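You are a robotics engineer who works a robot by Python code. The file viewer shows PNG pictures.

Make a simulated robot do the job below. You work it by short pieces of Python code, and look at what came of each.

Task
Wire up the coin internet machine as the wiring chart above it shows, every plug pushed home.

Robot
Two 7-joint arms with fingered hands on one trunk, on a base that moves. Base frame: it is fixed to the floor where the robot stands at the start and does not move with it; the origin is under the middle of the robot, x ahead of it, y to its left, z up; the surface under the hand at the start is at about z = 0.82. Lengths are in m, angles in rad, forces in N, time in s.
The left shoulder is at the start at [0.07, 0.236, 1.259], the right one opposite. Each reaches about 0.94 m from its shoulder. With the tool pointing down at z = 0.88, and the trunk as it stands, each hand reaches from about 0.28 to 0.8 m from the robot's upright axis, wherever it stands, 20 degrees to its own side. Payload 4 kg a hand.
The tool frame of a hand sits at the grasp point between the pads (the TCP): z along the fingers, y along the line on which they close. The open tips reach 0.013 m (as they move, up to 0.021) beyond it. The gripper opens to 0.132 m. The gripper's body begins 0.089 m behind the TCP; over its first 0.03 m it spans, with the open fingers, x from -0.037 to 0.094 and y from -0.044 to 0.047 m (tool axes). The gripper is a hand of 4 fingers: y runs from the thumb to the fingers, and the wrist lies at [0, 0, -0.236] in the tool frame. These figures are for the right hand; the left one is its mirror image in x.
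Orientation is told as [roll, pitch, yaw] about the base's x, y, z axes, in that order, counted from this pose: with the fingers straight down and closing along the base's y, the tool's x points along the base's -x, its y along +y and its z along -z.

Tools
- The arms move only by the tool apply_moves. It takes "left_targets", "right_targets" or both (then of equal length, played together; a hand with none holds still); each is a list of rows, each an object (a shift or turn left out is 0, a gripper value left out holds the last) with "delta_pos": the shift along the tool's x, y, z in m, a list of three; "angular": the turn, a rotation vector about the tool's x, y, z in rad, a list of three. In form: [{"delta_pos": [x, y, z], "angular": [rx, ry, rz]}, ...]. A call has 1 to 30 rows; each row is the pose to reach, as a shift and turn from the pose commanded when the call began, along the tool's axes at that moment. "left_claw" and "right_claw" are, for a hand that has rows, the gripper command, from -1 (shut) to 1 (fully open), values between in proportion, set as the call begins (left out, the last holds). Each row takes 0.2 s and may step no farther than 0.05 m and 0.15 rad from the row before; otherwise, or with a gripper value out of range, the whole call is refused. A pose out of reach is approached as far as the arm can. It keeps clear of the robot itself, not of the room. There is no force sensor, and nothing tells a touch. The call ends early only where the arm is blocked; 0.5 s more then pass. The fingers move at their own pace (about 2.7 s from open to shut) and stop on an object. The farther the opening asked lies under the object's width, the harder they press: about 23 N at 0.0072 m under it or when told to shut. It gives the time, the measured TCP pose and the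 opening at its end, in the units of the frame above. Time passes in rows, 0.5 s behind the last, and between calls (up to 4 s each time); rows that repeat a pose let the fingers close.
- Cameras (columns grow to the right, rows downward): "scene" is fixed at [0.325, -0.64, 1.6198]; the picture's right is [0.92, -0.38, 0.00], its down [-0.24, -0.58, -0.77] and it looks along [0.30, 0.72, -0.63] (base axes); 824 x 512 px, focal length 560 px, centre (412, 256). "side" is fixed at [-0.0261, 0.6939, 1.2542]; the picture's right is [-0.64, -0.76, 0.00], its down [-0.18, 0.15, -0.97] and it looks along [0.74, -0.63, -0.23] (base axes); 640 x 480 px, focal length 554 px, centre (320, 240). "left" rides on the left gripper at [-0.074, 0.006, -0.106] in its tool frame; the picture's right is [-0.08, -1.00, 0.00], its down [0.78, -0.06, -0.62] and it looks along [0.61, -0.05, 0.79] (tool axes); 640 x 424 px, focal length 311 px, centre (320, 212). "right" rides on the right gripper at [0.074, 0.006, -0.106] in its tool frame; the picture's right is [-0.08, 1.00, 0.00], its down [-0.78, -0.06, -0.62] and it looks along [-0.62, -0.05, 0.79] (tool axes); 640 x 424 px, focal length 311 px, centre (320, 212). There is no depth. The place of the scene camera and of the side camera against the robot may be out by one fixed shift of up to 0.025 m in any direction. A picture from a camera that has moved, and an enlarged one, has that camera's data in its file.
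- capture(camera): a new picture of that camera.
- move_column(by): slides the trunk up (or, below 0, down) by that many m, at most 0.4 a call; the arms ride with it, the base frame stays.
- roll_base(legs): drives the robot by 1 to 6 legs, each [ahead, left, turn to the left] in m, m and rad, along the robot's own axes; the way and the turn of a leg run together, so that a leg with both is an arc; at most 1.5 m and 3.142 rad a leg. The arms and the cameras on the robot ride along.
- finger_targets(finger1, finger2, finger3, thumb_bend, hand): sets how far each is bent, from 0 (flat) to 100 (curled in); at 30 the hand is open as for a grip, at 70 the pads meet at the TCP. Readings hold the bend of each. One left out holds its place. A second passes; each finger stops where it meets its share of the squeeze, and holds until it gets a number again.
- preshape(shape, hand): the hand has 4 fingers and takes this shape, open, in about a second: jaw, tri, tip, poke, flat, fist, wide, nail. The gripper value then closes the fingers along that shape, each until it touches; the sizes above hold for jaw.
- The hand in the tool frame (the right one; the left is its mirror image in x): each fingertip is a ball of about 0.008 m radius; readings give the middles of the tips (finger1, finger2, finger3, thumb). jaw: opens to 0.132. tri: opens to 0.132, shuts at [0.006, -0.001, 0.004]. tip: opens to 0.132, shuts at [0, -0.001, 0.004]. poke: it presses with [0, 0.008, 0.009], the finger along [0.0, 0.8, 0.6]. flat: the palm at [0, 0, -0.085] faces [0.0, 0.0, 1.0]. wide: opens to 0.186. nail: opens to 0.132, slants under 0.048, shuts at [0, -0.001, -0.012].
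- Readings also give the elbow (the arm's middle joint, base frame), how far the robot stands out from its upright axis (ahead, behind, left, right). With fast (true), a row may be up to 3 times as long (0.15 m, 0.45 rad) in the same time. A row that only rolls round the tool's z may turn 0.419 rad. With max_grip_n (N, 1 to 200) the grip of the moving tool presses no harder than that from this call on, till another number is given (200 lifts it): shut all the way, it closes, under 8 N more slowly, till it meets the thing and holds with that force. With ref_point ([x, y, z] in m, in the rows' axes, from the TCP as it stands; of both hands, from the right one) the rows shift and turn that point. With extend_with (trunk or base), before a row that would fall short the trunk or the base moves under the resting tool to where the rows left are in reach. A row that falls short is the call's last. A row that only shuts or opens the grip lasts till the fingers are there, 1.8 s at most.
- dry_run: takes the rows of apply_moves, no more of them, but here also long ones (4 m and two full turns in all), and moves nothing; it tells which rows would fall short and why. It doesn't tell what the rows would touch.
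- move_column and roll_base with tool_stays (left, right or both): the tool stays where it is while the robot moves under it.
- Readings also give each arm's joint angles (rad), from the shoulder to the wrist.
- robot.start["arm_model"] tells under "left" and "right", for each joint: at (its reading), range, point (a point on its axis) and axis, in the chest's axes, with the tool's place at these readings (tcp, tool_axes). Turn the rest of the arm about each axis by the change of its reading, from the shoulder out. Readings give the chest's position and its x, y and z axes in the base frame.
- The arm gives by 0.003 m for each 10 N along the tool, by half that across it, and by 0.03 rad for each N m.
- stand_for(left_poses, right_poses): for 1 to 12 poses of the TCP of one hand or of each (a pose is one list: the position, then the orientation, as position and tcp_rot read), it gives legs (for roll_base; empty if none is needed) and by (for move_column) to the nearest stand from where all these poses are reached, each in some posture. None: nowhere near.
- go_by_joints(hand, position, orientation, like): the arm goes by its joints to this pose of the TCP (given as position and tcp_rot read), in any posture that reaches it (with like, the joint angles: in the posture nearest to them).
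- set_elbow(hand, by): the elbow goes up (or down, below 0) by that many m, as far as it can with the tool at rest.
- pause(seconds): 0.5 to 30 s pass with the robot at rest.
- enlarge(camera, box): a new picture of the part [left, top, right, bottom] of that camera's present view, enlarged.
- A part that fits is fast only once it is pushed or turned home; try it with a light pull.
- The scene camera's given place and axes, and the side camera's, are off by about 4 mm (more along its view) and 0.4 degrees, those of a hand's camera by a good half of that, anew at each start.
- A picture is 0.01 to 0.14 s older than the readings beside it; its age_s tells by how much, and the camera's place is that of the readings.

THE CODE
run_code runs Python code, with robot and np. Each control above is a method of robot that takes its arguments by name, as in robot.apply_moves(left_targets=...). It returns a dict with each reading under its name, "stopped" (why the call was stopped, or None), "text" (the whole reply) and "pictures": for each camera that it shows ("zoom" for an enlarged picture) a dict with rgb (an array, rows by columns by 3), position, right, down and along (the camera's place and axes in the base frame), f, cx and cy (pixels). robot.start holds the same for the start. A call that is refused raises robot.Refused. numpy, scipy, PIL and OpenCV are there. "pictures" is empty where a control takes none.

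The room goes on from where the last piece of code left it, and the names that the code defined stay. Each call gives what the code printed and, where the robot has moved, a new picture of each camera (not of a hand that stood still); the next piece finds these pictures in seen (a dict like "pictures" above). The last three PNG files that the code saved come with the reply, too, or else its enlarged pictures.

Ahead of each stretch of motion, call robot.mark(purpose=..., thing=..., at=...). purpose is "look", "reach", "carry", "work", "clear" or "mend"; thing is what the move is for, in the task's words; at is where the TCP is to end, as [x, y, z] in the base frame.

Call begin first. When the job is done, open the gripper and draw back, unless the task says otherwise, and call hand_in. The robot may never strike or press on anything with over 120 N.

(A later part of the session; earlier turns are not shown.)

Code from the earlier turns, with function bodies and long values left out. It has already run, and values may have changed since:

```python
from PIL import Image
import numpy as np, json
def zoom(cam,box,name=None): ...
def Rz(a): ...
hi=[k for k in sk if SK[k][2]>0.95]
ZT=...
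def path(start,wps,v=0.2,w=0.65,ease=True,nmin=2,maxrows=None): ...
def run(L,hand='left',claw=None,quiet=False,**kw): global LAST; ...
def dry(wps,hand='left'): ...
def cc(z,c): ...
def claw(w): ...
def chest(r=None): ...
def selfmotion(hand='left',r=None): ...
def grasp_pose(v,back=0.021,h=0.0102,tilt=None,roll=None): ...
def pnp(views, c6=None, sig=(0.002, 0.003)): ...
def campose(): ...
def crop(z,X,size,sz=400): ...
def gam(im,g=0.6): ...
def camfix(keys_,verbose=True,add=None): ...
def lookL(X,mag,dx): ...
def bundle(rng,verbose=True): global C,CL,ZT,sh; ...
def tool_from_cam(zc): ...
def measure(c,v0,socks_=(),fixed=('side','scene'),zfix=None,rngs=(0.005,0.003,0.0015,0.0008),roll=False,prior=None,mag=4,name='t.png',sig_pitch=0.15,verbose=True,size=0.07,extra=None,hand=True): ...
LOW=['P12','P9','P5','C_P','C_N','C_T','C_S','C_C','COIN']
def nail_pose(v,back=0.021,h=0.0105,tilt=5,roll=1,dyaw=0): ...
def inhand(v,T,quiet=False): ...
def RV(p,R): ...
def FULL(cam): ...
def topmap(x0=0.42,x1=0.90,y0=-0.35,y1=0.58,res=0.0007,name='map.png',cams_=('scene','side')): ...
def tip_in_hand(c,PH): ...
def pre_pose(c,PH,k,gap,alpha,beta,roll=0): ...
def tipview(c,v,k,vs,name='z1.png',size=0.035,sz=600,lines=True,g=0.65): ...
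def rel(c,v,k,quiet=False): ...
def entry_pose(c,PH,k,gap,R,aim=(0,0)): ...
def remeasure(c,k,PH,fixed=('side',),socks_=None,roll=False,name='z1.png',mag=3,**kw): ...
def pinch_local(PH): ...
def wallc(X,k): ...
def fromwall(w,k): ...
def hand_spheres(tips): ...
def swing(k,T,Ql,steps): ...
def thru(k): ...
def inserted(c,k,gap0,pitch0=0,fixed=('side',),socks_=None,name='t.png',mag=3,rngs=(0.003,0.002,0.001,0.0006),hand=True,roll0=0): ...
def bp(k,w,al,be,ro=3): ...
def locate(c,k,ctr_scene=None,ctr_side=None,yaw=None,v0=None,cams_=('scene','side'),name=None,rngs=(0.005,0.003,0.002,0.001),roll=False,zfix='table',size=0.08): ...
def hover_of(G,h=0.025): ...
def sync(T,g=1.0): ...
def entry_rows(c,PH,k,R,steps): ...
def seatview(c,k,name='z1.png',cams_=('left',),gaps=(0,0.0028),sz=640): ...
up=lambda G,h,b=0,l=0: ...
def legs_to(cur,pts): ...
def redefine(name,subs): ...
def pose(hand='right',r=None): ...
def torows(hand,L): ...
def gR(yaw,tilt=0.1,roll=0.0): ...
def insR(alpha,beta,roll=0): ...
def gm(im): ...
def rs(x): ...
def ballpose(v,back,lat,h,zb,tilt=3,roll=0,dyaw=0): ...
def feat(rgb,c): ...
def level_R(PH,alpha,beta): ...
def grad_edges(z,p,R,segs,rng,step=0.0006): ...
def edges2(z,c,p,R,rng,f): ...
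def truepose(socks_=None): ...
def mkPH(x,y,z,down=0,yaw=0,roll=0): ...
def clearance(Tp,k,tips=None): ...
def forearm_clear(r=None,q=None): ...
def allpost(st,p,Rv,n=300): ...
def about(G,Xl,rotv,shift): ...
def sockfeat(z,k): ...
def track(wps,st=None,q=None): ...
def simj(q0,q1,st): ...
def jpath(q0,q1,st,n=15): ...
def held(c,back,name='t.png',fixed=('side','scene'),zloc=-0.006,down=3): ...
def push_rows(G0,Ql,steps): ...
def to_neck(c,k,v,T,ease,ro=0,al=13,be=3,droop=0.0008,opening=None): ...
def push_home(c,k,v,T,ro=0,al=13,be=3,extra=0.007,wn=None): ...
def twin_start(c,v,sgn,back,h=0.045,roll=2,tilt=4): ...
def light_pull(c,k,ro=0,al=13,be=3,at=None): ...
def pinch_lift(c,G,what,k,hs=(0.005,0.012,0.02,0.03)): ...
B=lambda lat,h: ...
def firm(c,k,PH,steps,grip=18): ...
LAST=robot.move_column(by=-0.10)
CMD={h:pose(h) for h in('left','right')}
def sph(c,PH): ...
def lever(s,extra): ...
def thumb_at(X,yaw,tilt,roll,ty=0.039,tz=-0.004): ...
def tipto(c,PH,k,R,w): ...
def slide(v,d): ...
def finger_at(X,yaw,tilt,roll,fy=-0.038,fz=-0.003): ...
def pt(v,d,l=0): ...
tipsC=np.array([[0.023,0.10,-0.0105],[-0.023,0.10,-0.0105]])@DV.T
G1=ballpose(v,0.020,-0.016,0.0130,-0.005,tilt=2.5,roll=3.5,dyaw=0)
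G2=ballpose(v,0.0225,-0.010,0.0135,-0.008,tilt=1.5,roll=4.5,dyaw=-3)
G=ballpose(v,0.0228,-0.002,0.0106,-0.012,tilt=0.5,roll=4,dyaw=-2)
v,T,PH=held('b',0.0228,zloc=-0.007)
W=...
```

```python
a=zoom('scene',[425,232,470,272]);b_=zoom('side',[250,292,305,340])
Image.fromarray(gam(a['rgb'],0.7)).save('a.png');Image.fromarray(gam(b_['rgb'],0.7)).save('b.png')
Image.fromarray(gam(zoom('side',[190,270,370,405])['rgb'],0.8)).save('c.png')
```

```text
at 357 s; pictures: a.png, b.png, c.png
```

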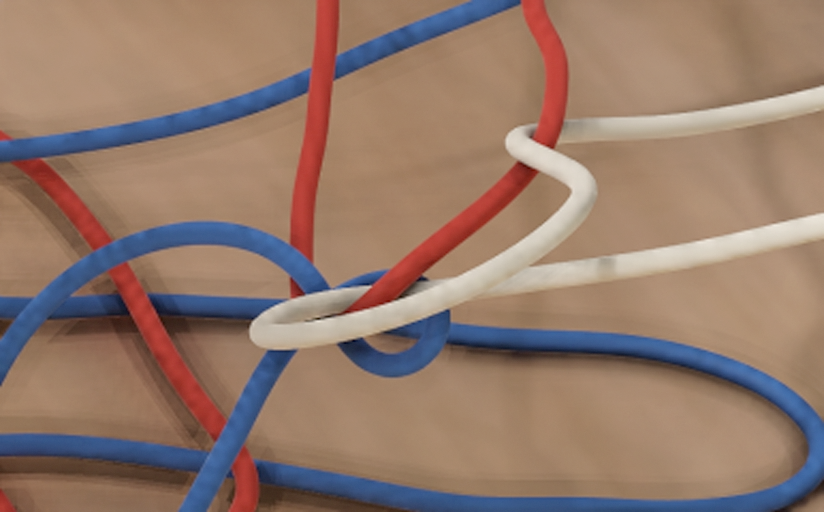

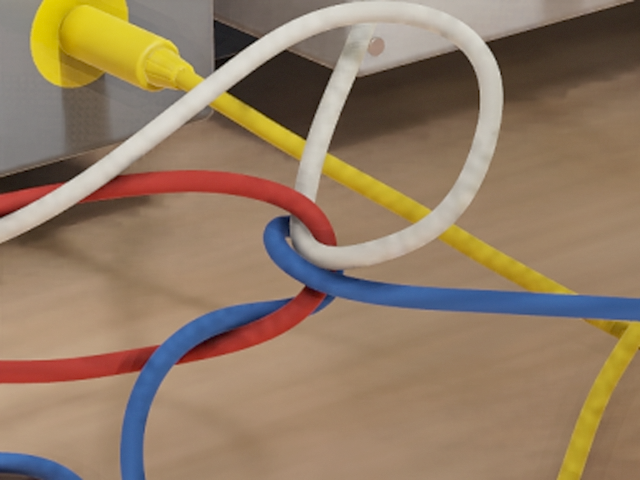

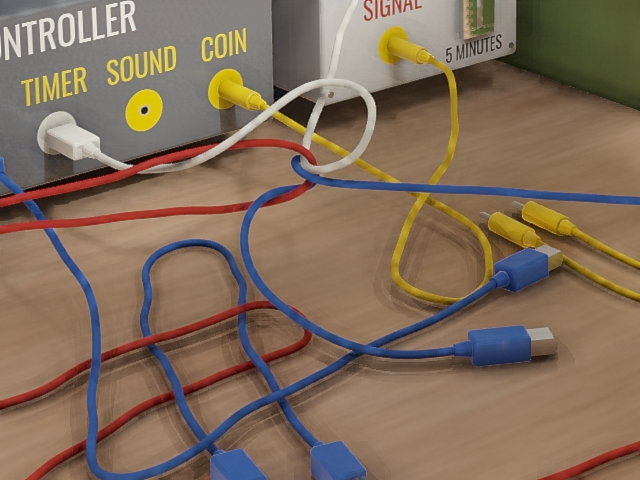

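```python
G=(CMD['right'][0]+np.array([-0.022,-0.021,-0.002]),CMD['right'][1])
print(dry([G],'right')[:60])
run(path(CMD['right'],[G],v=0.04))
a=zoom('scene',[415,232,475,282]);Image.fromarray(gam(a['rgb'],0.7)).save('a.png')
Image.fromarray(gam(zoom('side',[220,285,360,390])['rgb'],0.8)).save('c.png')
```

```text
every row is in reach
right fingertips at the last pose, as 
t 358.6 stopped None | pos [ 0.4787 -0.0578  0.8689] err mm [ 0.7  3.2 -1.1] rot err [ 0.0039  0.0015 -0.0068] | grip 0.0101 q [1.068, 1.93, -2.159, 2.346, -0.607, -0.522, -2.852] chest z 1.3628
at 359 s; pictures: scene, right, side, a.png, c.png
```

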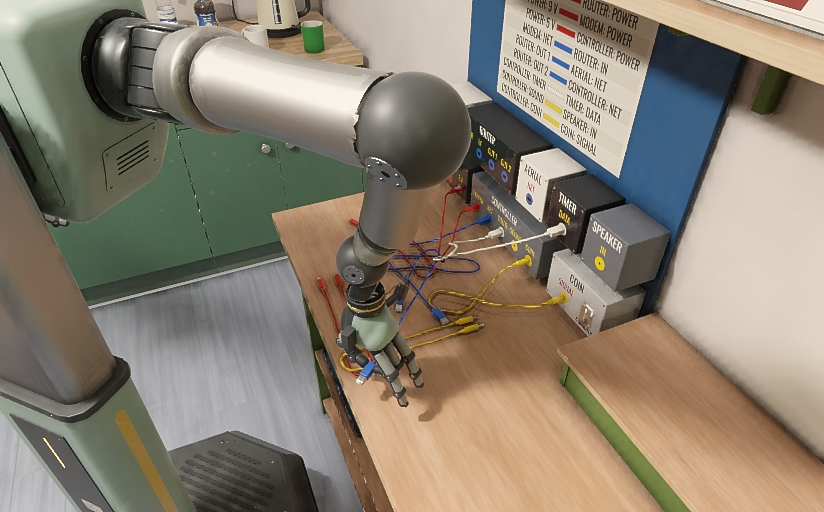

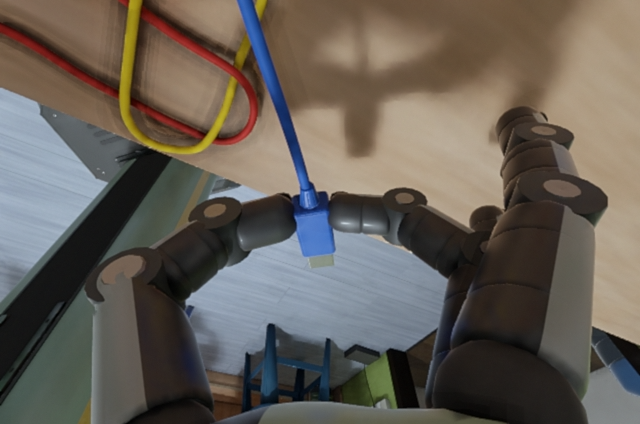

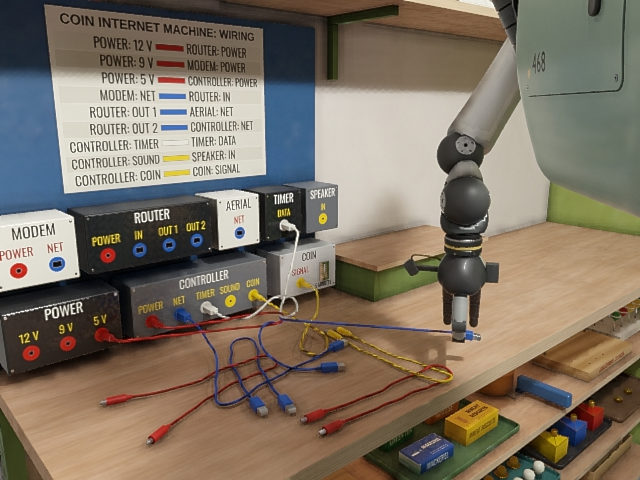

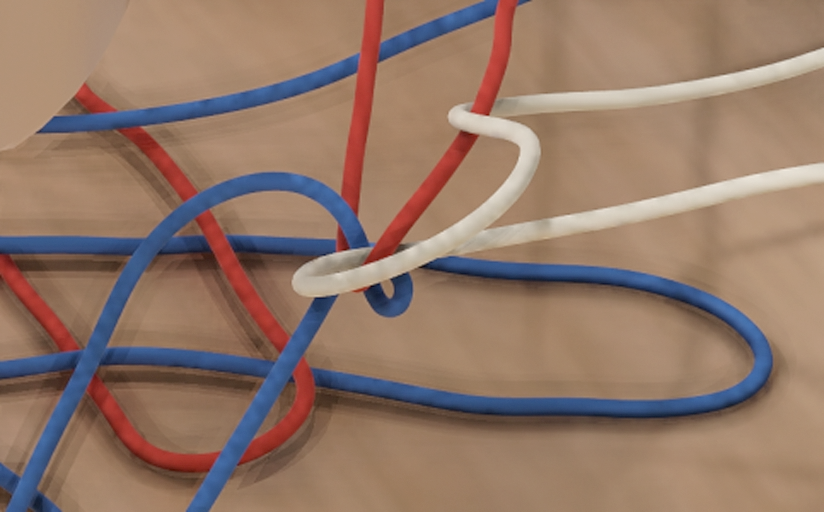

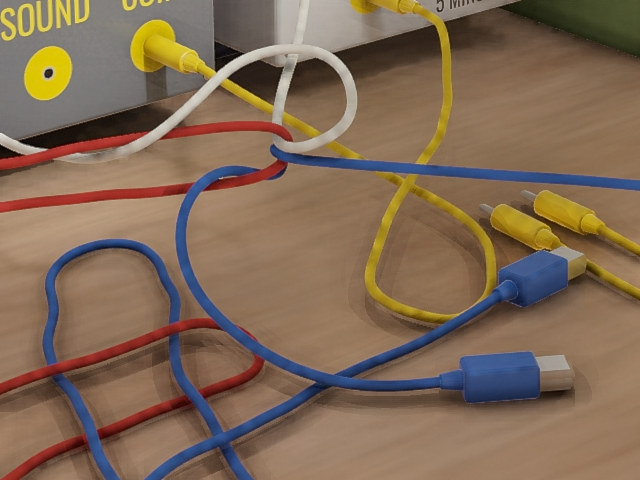

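```python
G=(CMD['right'][0]+np.array([-0.014,-0.014,0.0]),Rz(np.radians(-2))@CMD['right'][1])
print(dry([G],'right')[:60])
run(path(CMD['right'],[G],v=0.03))
a=zoom('scene',[415,232,475,282]);Image.fromarray(gam(a['rgb'],0.7)).save('a.png')
Image.fromarray(gam(zoom('side',[220,285,360,390])['rgb'],0.8)).save('c.png')
```

```text
every row is in reach
right fingertips at the last pose, as 
t 360.2 stopped None | pos [ 0.4653 -0.0713  0.8688] err mm [ 1.3  3.7 -1.2] rot err [ 0.0053  0.001  -0.0049] | grip 0.0095 q [0.969, 1.951, -2.155, 2.354, -0.494, -0.52, -2.887] chest z 1.3631
at 361 s; pictures: scene, right, side, a.png, c.png
```

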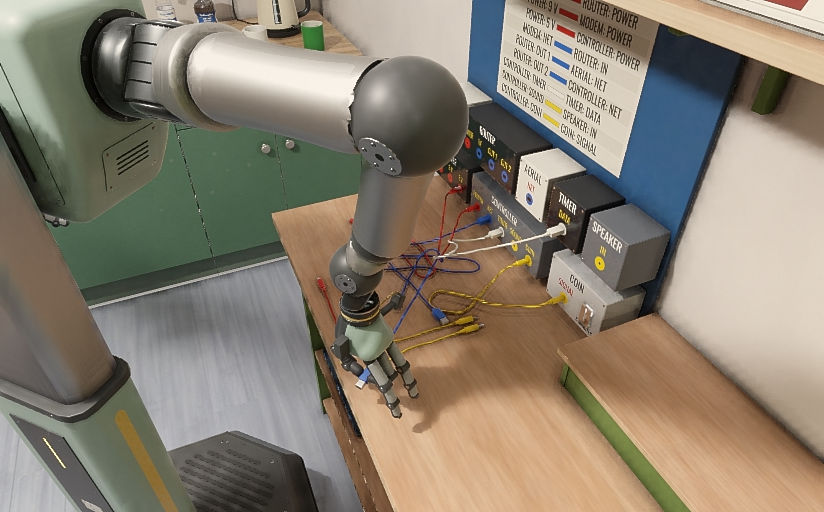

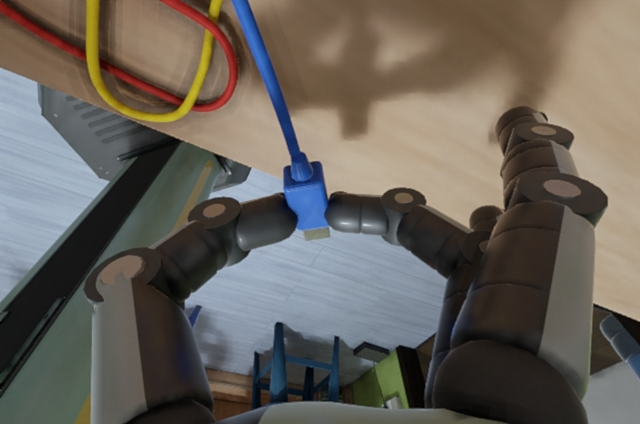

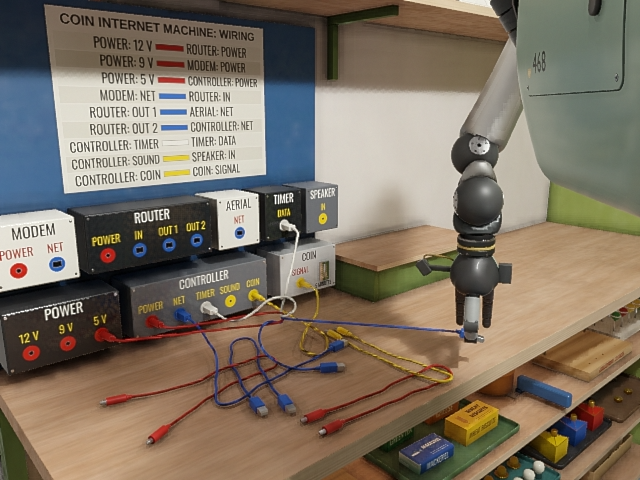

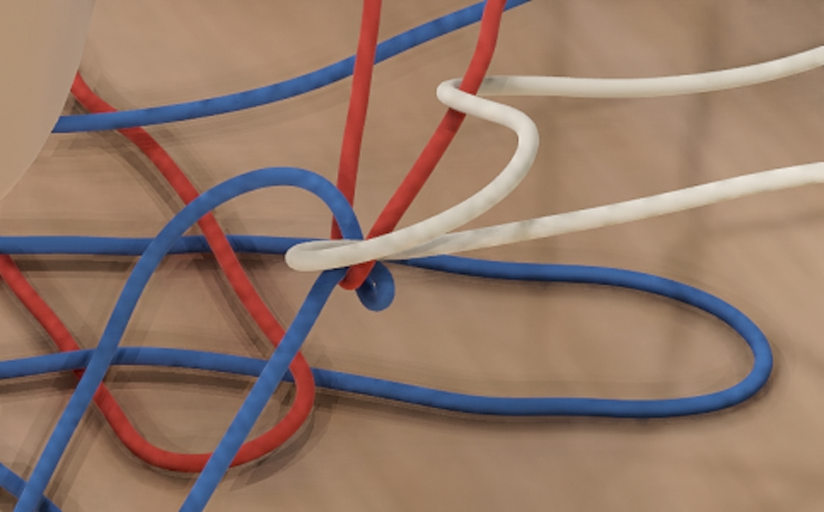

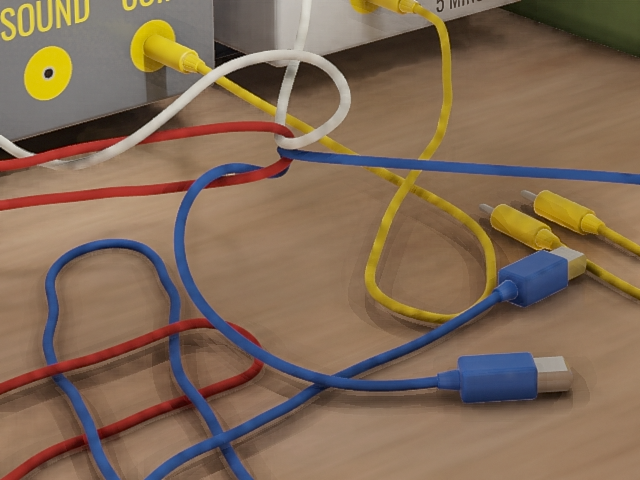

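```python
W=[(np.array([0.52,0.01,0.885]),gR(np.radians(205),0.03,0.03)),(np.array([0.53,0.17,0.935]),gR(np.radians(175),0.08,0.02)),(np.array([0.55,0.32,0.945]),gR(np.radians(145),0.12,0)),(np.array([0.585,0.42,0.94]),gR(np.radians(125),0.15,0))]
print(dry(W,'right')[:300])
robot.mark(purpose='mend',thing='blue lead caught at the red cord: swing it left to undo the twist',at=W[-1][0].tolist())
run(path(CMD['right'],W,v=0.13,w=0.5))
a=zoom('scene',[405,205,505,285]);Image.fromarray(gam(a['rgb'],0.7)).save('a.png')
Image.fromarray(gam(zoom('side',[200,280,360,400])['rgb'],0.8)).save('c.png')
```

```text
every row is in reach
right fingertips at the last pose, as now bent (base frame): [[0.534, 0.358, 0.934], [0.577, 0.413, 0.952], [0.508, 0.395, 0.941], [0.599, 0.428, 0.954]]
t 370.3 stopped None | pos [0.5845 0.42   0.9407] err mm [-0.5 -0.   0.7] rot err [ 0.0059 -0.0031 -0.0006] | grip 0.0094 q [1.356, 0.74, -1.607, 1.691, -1.264, -0.12, -0.464] chest z 1.3637
at 370 s; pictures: scene, right, side, a.png, c.png
```

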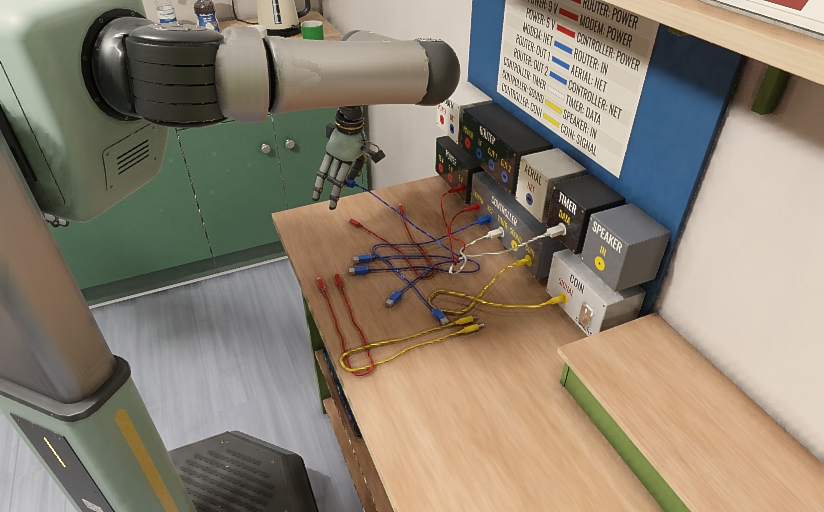

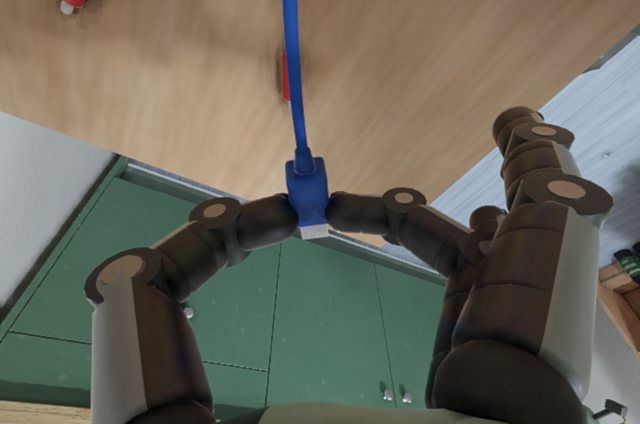

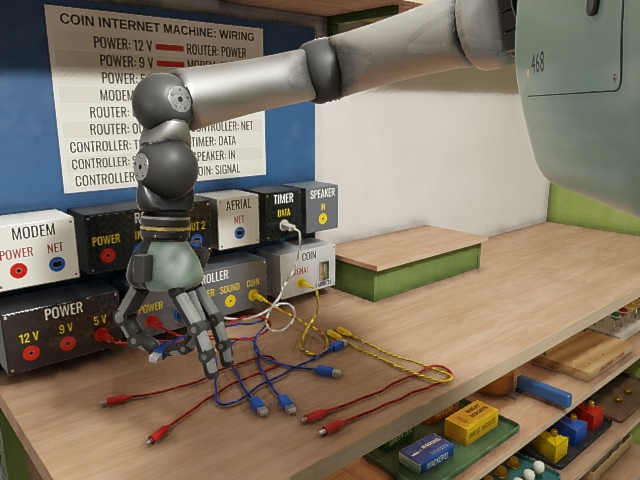

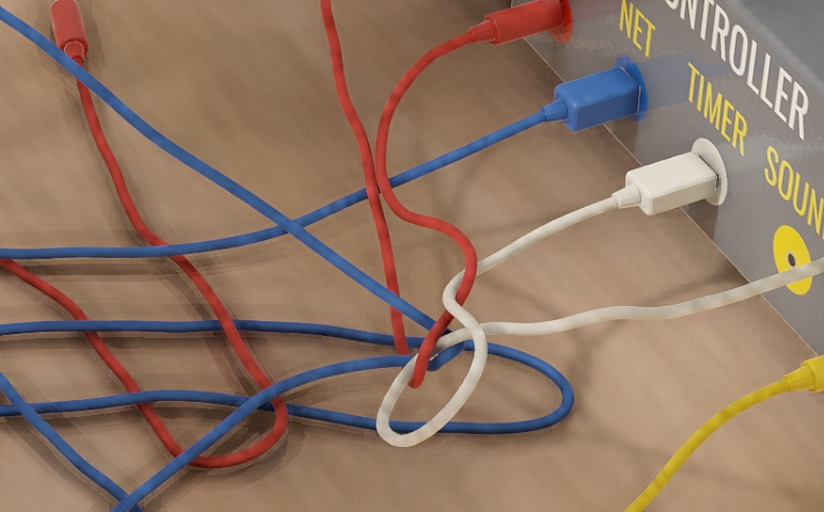

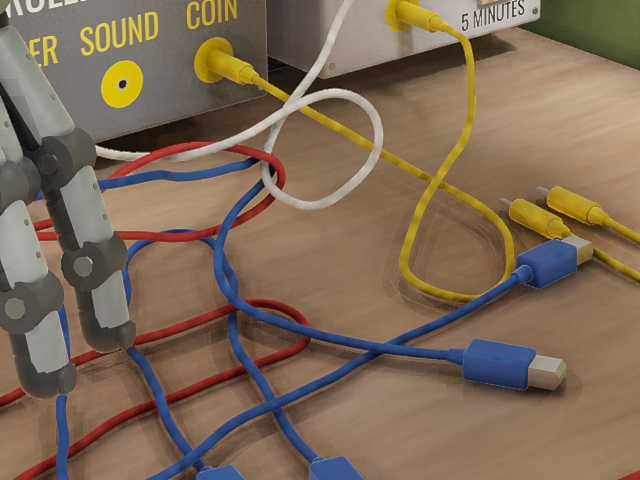

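```python
G=(CMD['right'][0]+np.array([-0.034,0.036,0.004]),CMD['right'][1])
print(dry([G],'right')[:60])
run(path(CMD['right'],[G],v=0.05))
a=zoom('scene',[385,205,505,310]);Image.fromarray(gam(a['rgb'],0.7)).save('a.png')
Image.fromarray(gam(zoom('side',[200,280,360,400])['rgb'],0.8)).save('c.png')
```

```text
every row is in reach
right fingertips at the last pose, as 
t 372.7 stopped None | pos [0.5512 0.4551 0.9448] err mm [ 0.2 -0.9  0.8] rot err [ 0.007  -0.0048 -0.0009] | grip 0.009 q [1.368, 0.625, -1.616, 1.667, -1.272, -0.133, -0.375] chest z 1.3636
at 373 s; pictures: scene, right, side, a.png, c.png
```

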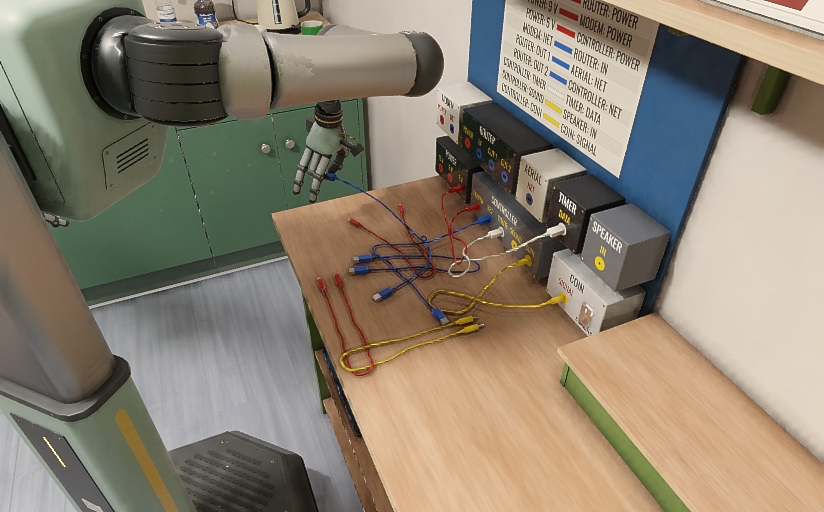

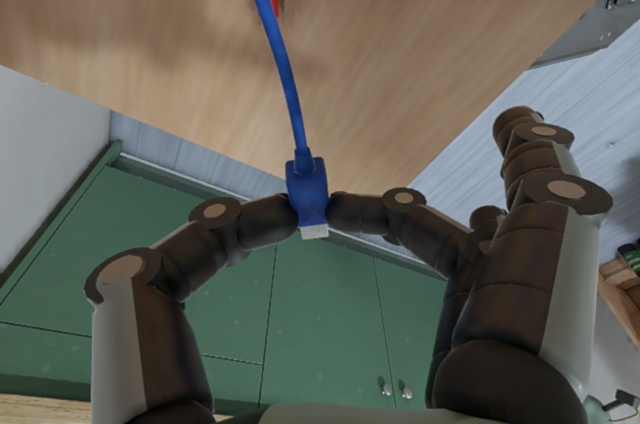

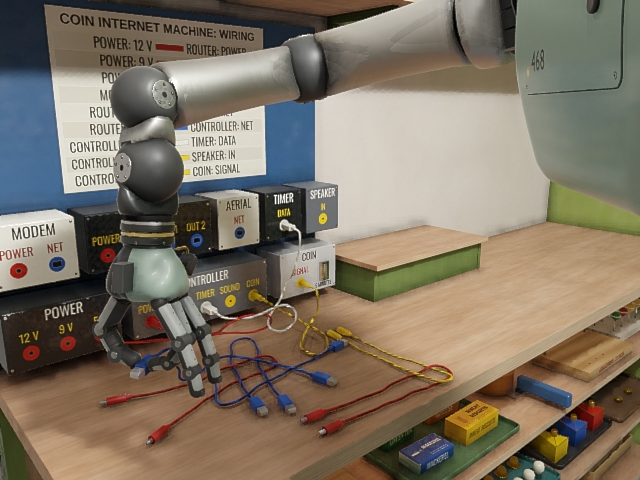

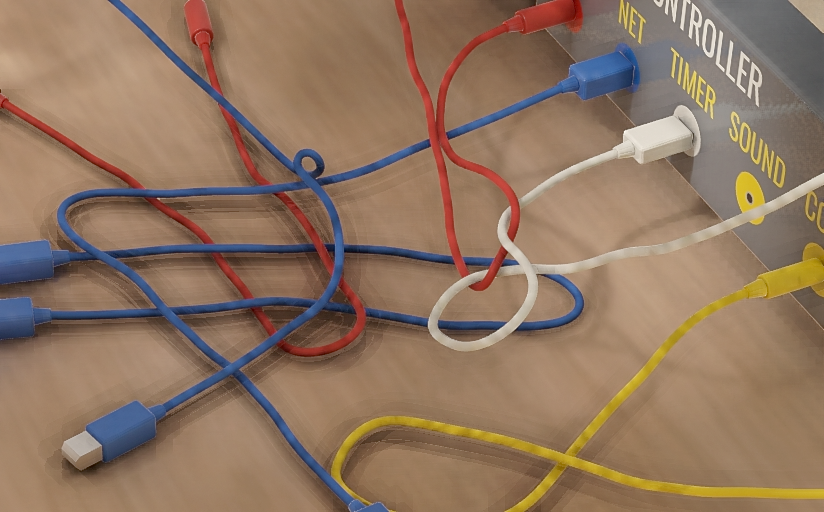

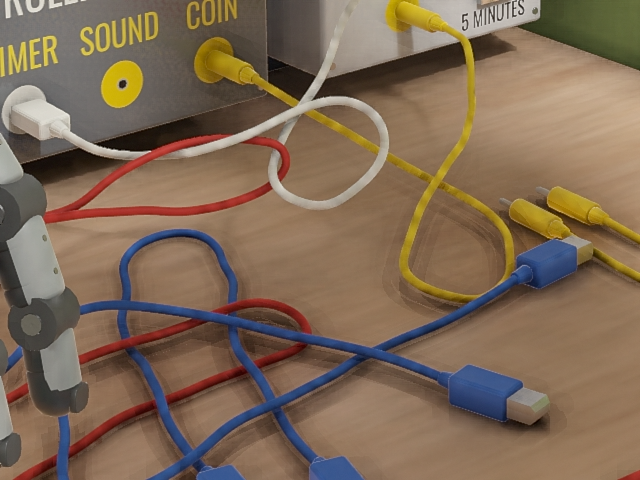

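```python
Tn=pose('right');PHn=mkPH(12,0.5,-9,down=-8,yaw=0)
v0=RV(Tn[0]+Tn[1]@PHn[0],Tn[1]@PHn[1])
v,T,vs=measure('b',v0,LOW+hi,roll=True,mag=3,rngs=(0.004,0.003,0.002,0.0012,0.0008),sig_pitch=0.4);PH=inhand(v,T)
```

```text
plug [0.5498 0.4617 0.9495] [125.1   3.9  -4.6] [('right', 270, 0.05), ('side', 53, 0.14), ('scene', 40, 0.13)] sockets []
tcp [0.5519 0.4553 0.9456] vs cmd mm [ 0.9 -0.7  1.6] [ 0.0075 -0.0045  0.0001]
in hand: shoulder [ 7.   2.  -2.9] axis at pinch (y,z) mm [ 2.  -4.5] nose-down 12.7 yaw(to fingers) -0.2
at 373 s; pictures: t.png
```

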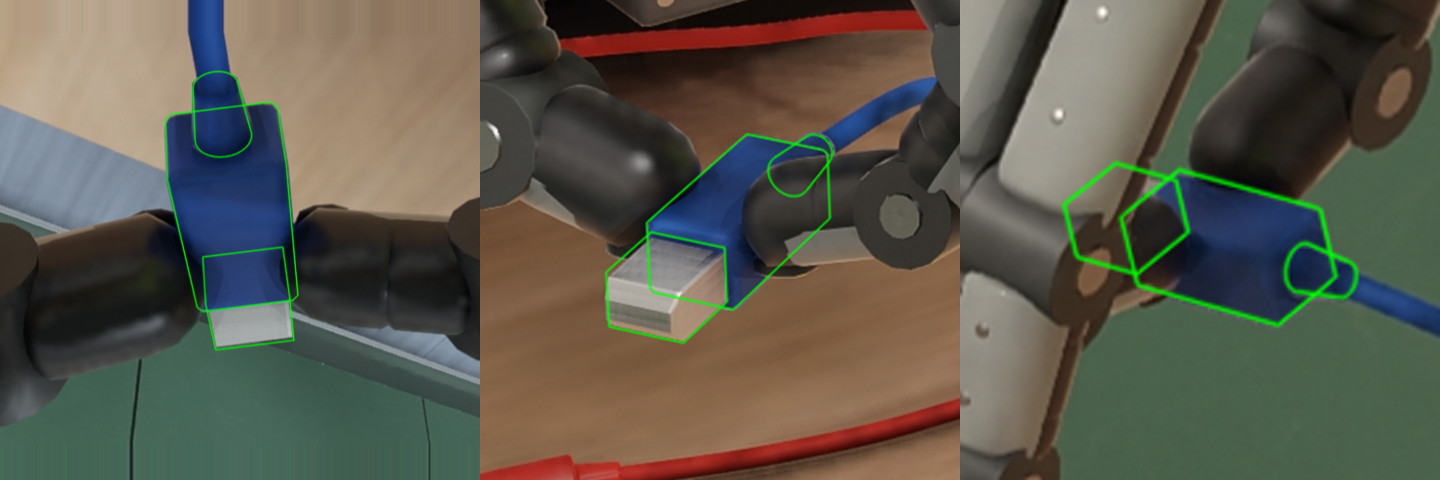

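```python
sync(T,0.7)
Rg=gR(np.radians(126),np.radians(9.5),np.radians(4.5));Ql=pinch_local(PH)
G=(np.array([0.522,0.435,ZT+0.0063])-Rg@Ql,Rg)
print(dry([up(G,0.03),G],'right')[:300])
robot.mark(purpose='mend',thing='first plug of a blue lead: set it down to grip it further back',at=G[0].tolist())
run(path(CMD['right'],[up(G,0.012)],v=0.09)+[up(G,0.006),up(G,0.002),G])
v0=RV(G[0]+G[1]@PH[0],G[1]@PH[1])
v,T,vs=measure('b',v0,LOW+hi,roll=True,mag=3,rngs=(0.003,0.002,0.0012,0.0008),sig_pitch=0.4);PH=inhand(v,T)
```

```text
every row is in reach
right fingertips at the last pose, as now bent (base frame): [[0.469, 0.372, 0.821], [0.511, 0.428, 0.834], [0.442, 0.408, 0.829], [0.534, 0.443, 0.834]]
t 375.4 stopped None | pos [0.5182 0.4349 0.8261] err mm [-1.5  0.7  4. ] rot err [-0.0053  0.0088 -0.0043] | grip 0.009 q [1.164, 0.562, -1.686, 1.487, -1.096, -0.152, -0.525] chest z 1.3638
plug [0.5176 0.44   0.8298] [126.3   3.1   0.7] [('right', 261, 0.06), ('side', 51, 0.08), ('scene', 37, 0.3)] sockets []
tcp [0.5188 0.4344 0.8252] vs cmd mm [-0.9  0.2  3. ] [-0.0056  0.0098 -0.0047]
in hand: shoulder [ 6.   1.9 -3.9] axis at pinch (y,z) mm [ 1.9 -5.3] nose-down 12.7 yaw(to fingers) -0.3
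at 375 s; pictures: scene, right, side, t.png
```

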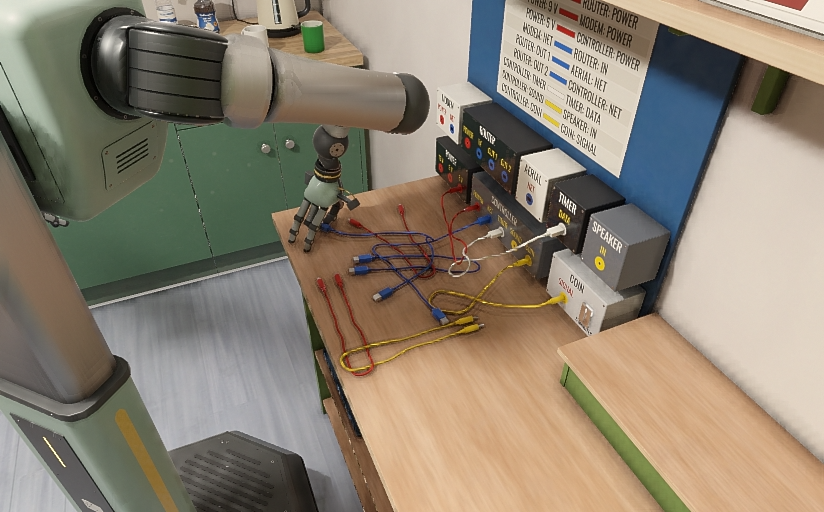

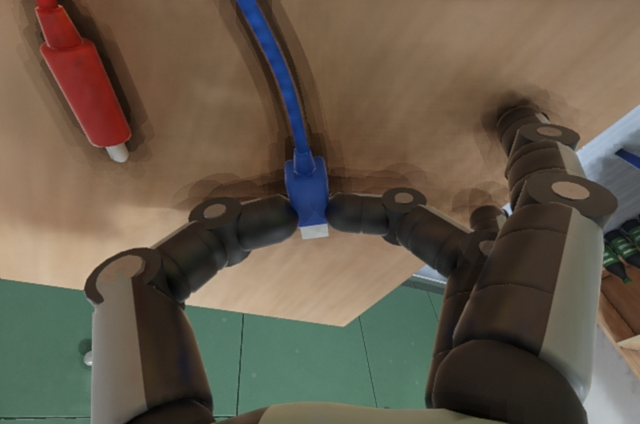

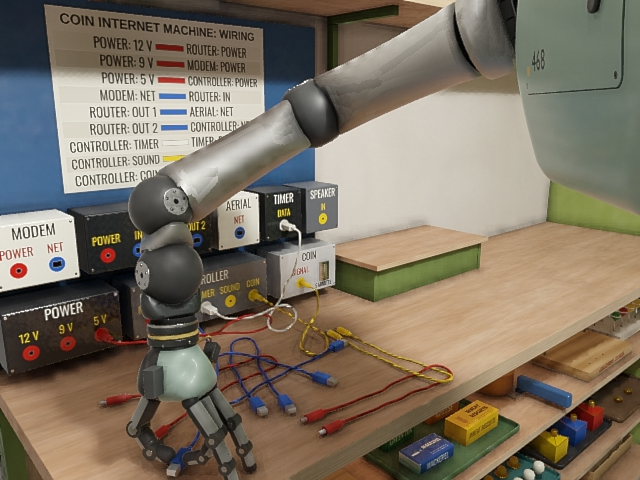

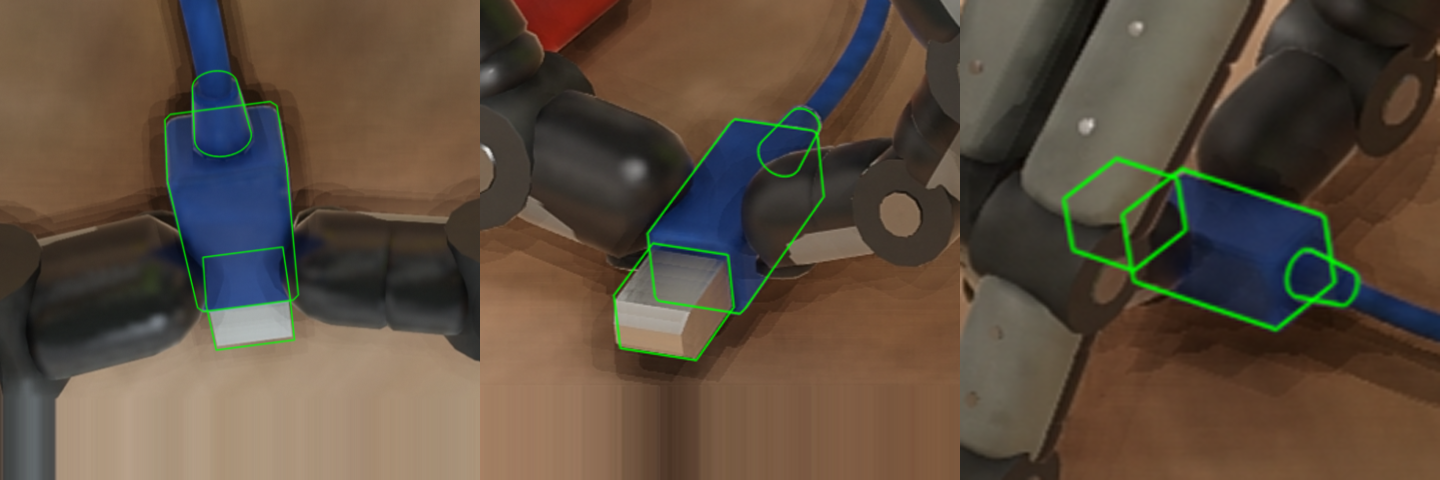

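```python
v1=v.copy();v1[2]=ZT+0.006;v1[4:]=0
Ga=ballpose(v1,0.0075,0,0.0155,-0.012,tilt=7,roll=5);Gb=ballpose(v1,0.0232,0,0.0140,-0.012,tilt=4,roll=4.5)
run([Ga]*2+path(Ga,[Gb],v=0.03,nmin=4),claw=claw(0.020),max_grip_n=200)
print(LAST['right_fingertips'],LAST['right_bend'])
v,T,vs=measure('b',v1,LOW+hi,roll=True,mag=3,rngs=(0.004,0.003,0.002,0.0012,0.0008),sig_pitch=0.2);PH=inhand(v,T)
```

```text
t 377.3 stopped None | pos [0.5286 0.42   0.8249] err mm [-0.7 -0.8  2.7] rot err [-0.0042  0.0047 -0.0038] | grip 0.0192 q [1.189, 0.529, -1.714, 1.47, -1.171, -0.187, -0.496] chest z 1.3637
[[0.0236, 0.0788, 0.0034], [0.0002, 0.0168, -0.0108], [-0.023, 0.0782, 0.0036], [0.0003, -0.0203, -0.0133]] [25.0, 70.0, 26.0, 53.0]
plug [0.5124 0.4318 0.8267] [152.1  -1.3  -1.1] [('right', 273, 0.05), ('side', 78, 0.14), ('scene', 30, 0.19)] sockets []
tcp [0.5296 0.42   0.8251] vs cmd mm [ 0.3 -0.8  2.9] [-0.0036  0.005  -0.0031]
in hand: shoulder [19.7 -7.1  0.4] axis at pinch (y,z) mm [ 2.5 -1.2] nose-down 4.9 yaw(to fingers) -26.0
at 377 s; pictures: scene, right, side, t.png
```

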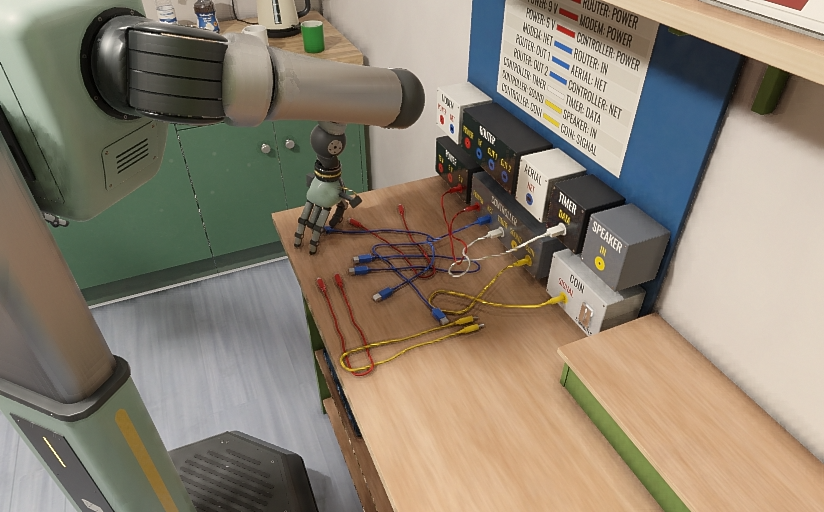

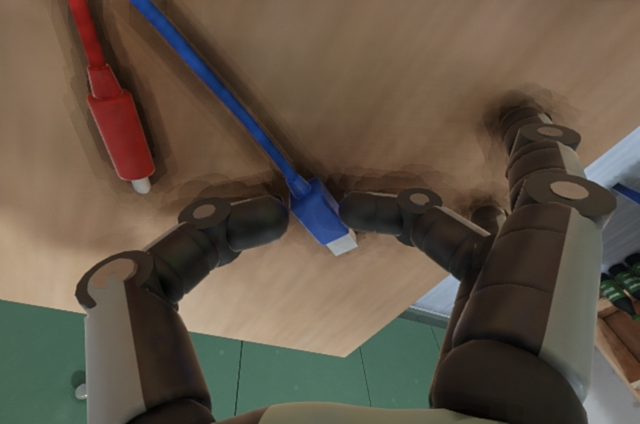

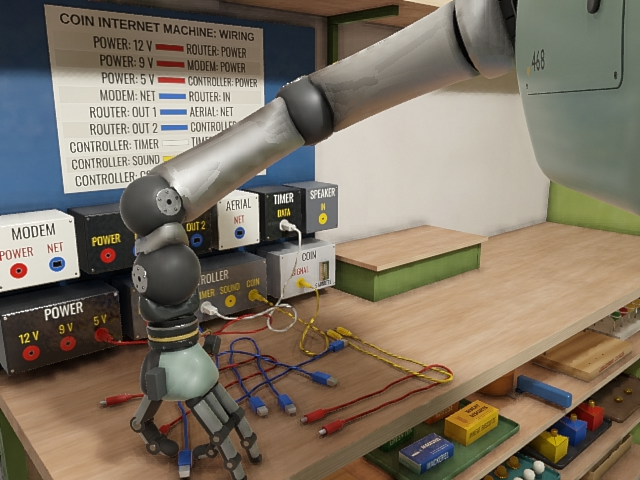

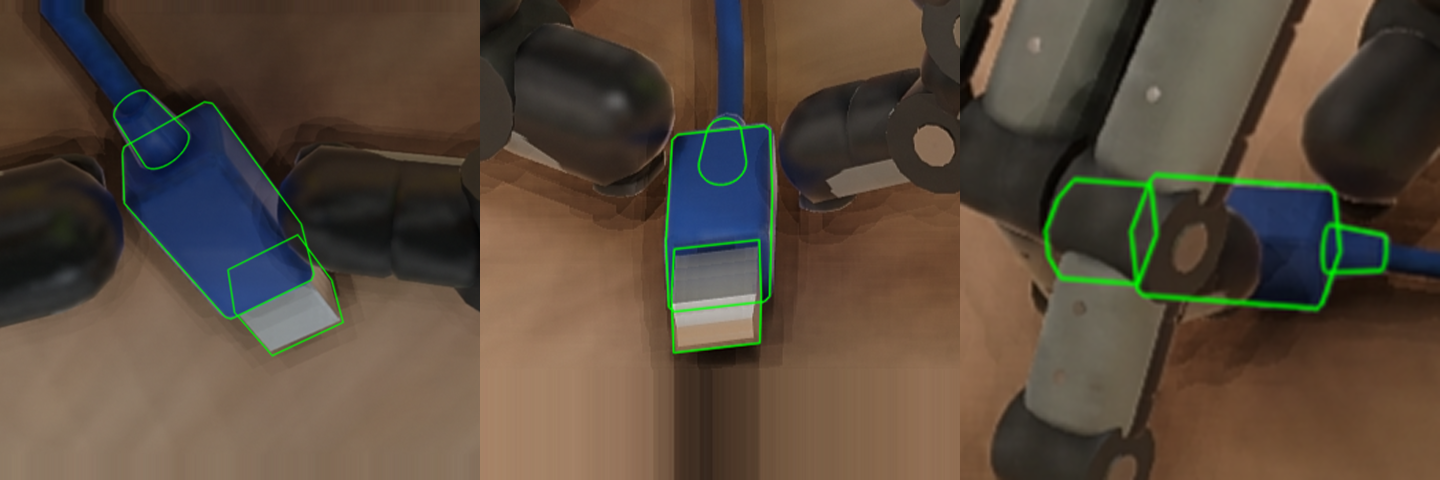

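```python
sync(T,0.5)
Gb=ballpose(v,0.0232,0,0.0195,-0.012,tilt=4,roll=4,dyaw=2)
run(path(CMD['right'],[Gb],v=0.02,w=0.45),claw=claw(0.027))
print(LAST['right_fingertips'],LAST['right_bend'])
v,T,vs=measure('b',v,LOW+hi,roll=True,mag=3,rngs=(0.004,0.003,0.002,0.0012,0.0008),sig_pitch=0.2);PH=inhand(v,T)
```

```text
t 379.2 stopped None | pos [0.5307 0.4226 0.8269] err mm [-0.6  2.9 -0.8] rot err [ 0.0033  0.0021 -0.0023] | grip 0.0268 q [1.272, 0.489, -1.831, 1.463, -1.15, -0.12, -0.922] chest z 1.3633
[[0.0236, 0.101, -0.0104], [0.0, 0.0209, -0.0105], [-0.0234, 0.1012, -0.0112], [0.0, -0.0231, -0.0126]] [2.0, 67.0, 3.0, 50.0]
plug [0.5109 0.4316 0.8265] [153.2   1.6  -0.7] [('right', 290, 0.04), ('side', 75, 0.07)] sockets []
tcp [0.5293 0.4212 0.8271] vs cmd mm [-2.   1.5 -0.6] [ 0.0034  0.0027 -0.001 ]
in hand: shoulder [21.   1.3  2. ] axis at pinch (y,z) mm [ 1.  -0.1] nose-down 5.7 yaw(to fingers) 0.9
at 379 s; pictures: scene, right, side, t.png
```

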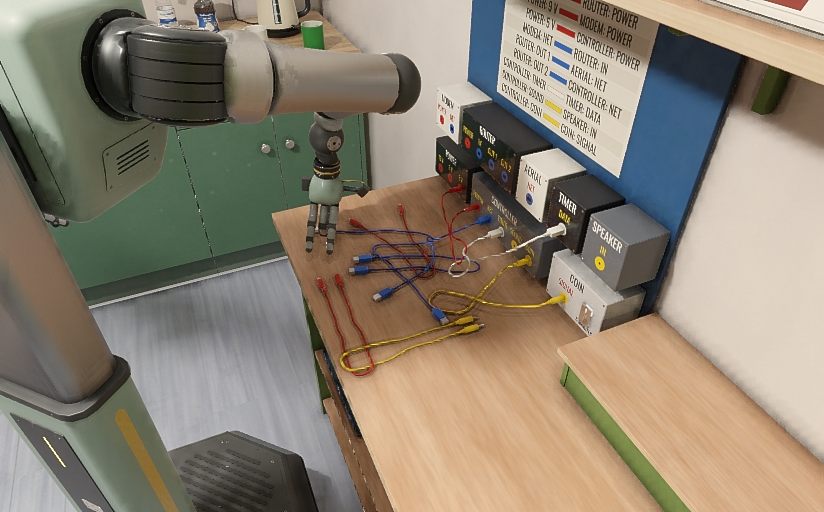

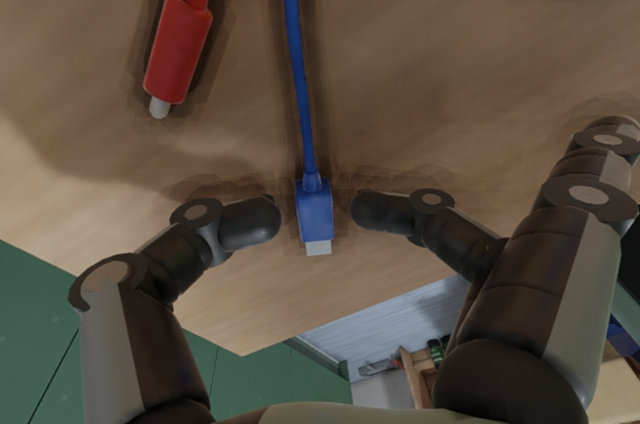

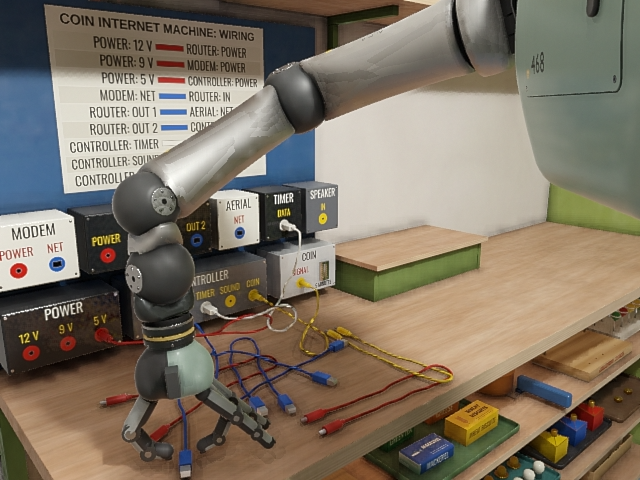

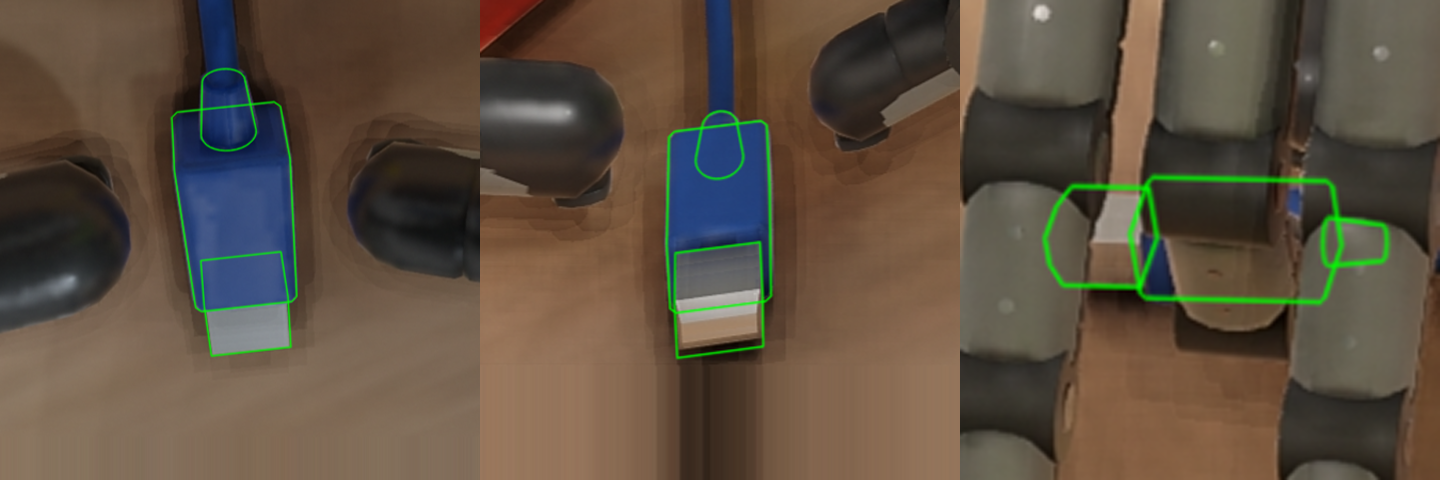

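```python
sync(T,0.7)
G=ballpose(v,0.0230,0,0.0096,-0.012,tilt=3.5,roll=3)
run([up(G,0.005),up(G,0.0015),G],quiet=True)
pinch_lift('b',G,'first plug of a blue lead','RT_O1')
v,T,PH=held('b',0.0228,zloc=-0.007)
```

```text
t 383.3 stopped None | pos [0.5302 0.4198 0.8482] err mm [ 0.2 -0.3  0.4] rot err [-0.0009 -0.0006 -0.0014] | grip 0.0103 q [1.299, 0.513, -1.812, 1.532, -1.187, -0.143, -0.866] chest z 1.3633
[[0.0231, 0.0859, -0.0007], [-0.0003, 0.0113, -0.011], [-0.0223, 0.0824, 0.002], [0.0, -0.0174, -0.013]] [18.0, 73.0, 22.0, 55.0]
plug [0.5108 0.432  0.8559] [153.8   0.    2.7] [('right', 271, 0.05), ('side', 69, 0.1), ('scene', 3, 0.75)] sockets []
tcp [0.5303 0.4195 0.8477] vs cmd mm [ 0.3 -0.6 -0.1] [-0.0012 -0.0014 -0.0011]
in hand: shoulder [23.5  1.9 -7. ] axis at pinch (y,z) mm [ 2.2 -8.4] nose-down 3.5 yaw(to fingers) -0.6
at 383 s; pictures: scene, right, side, t.png
```

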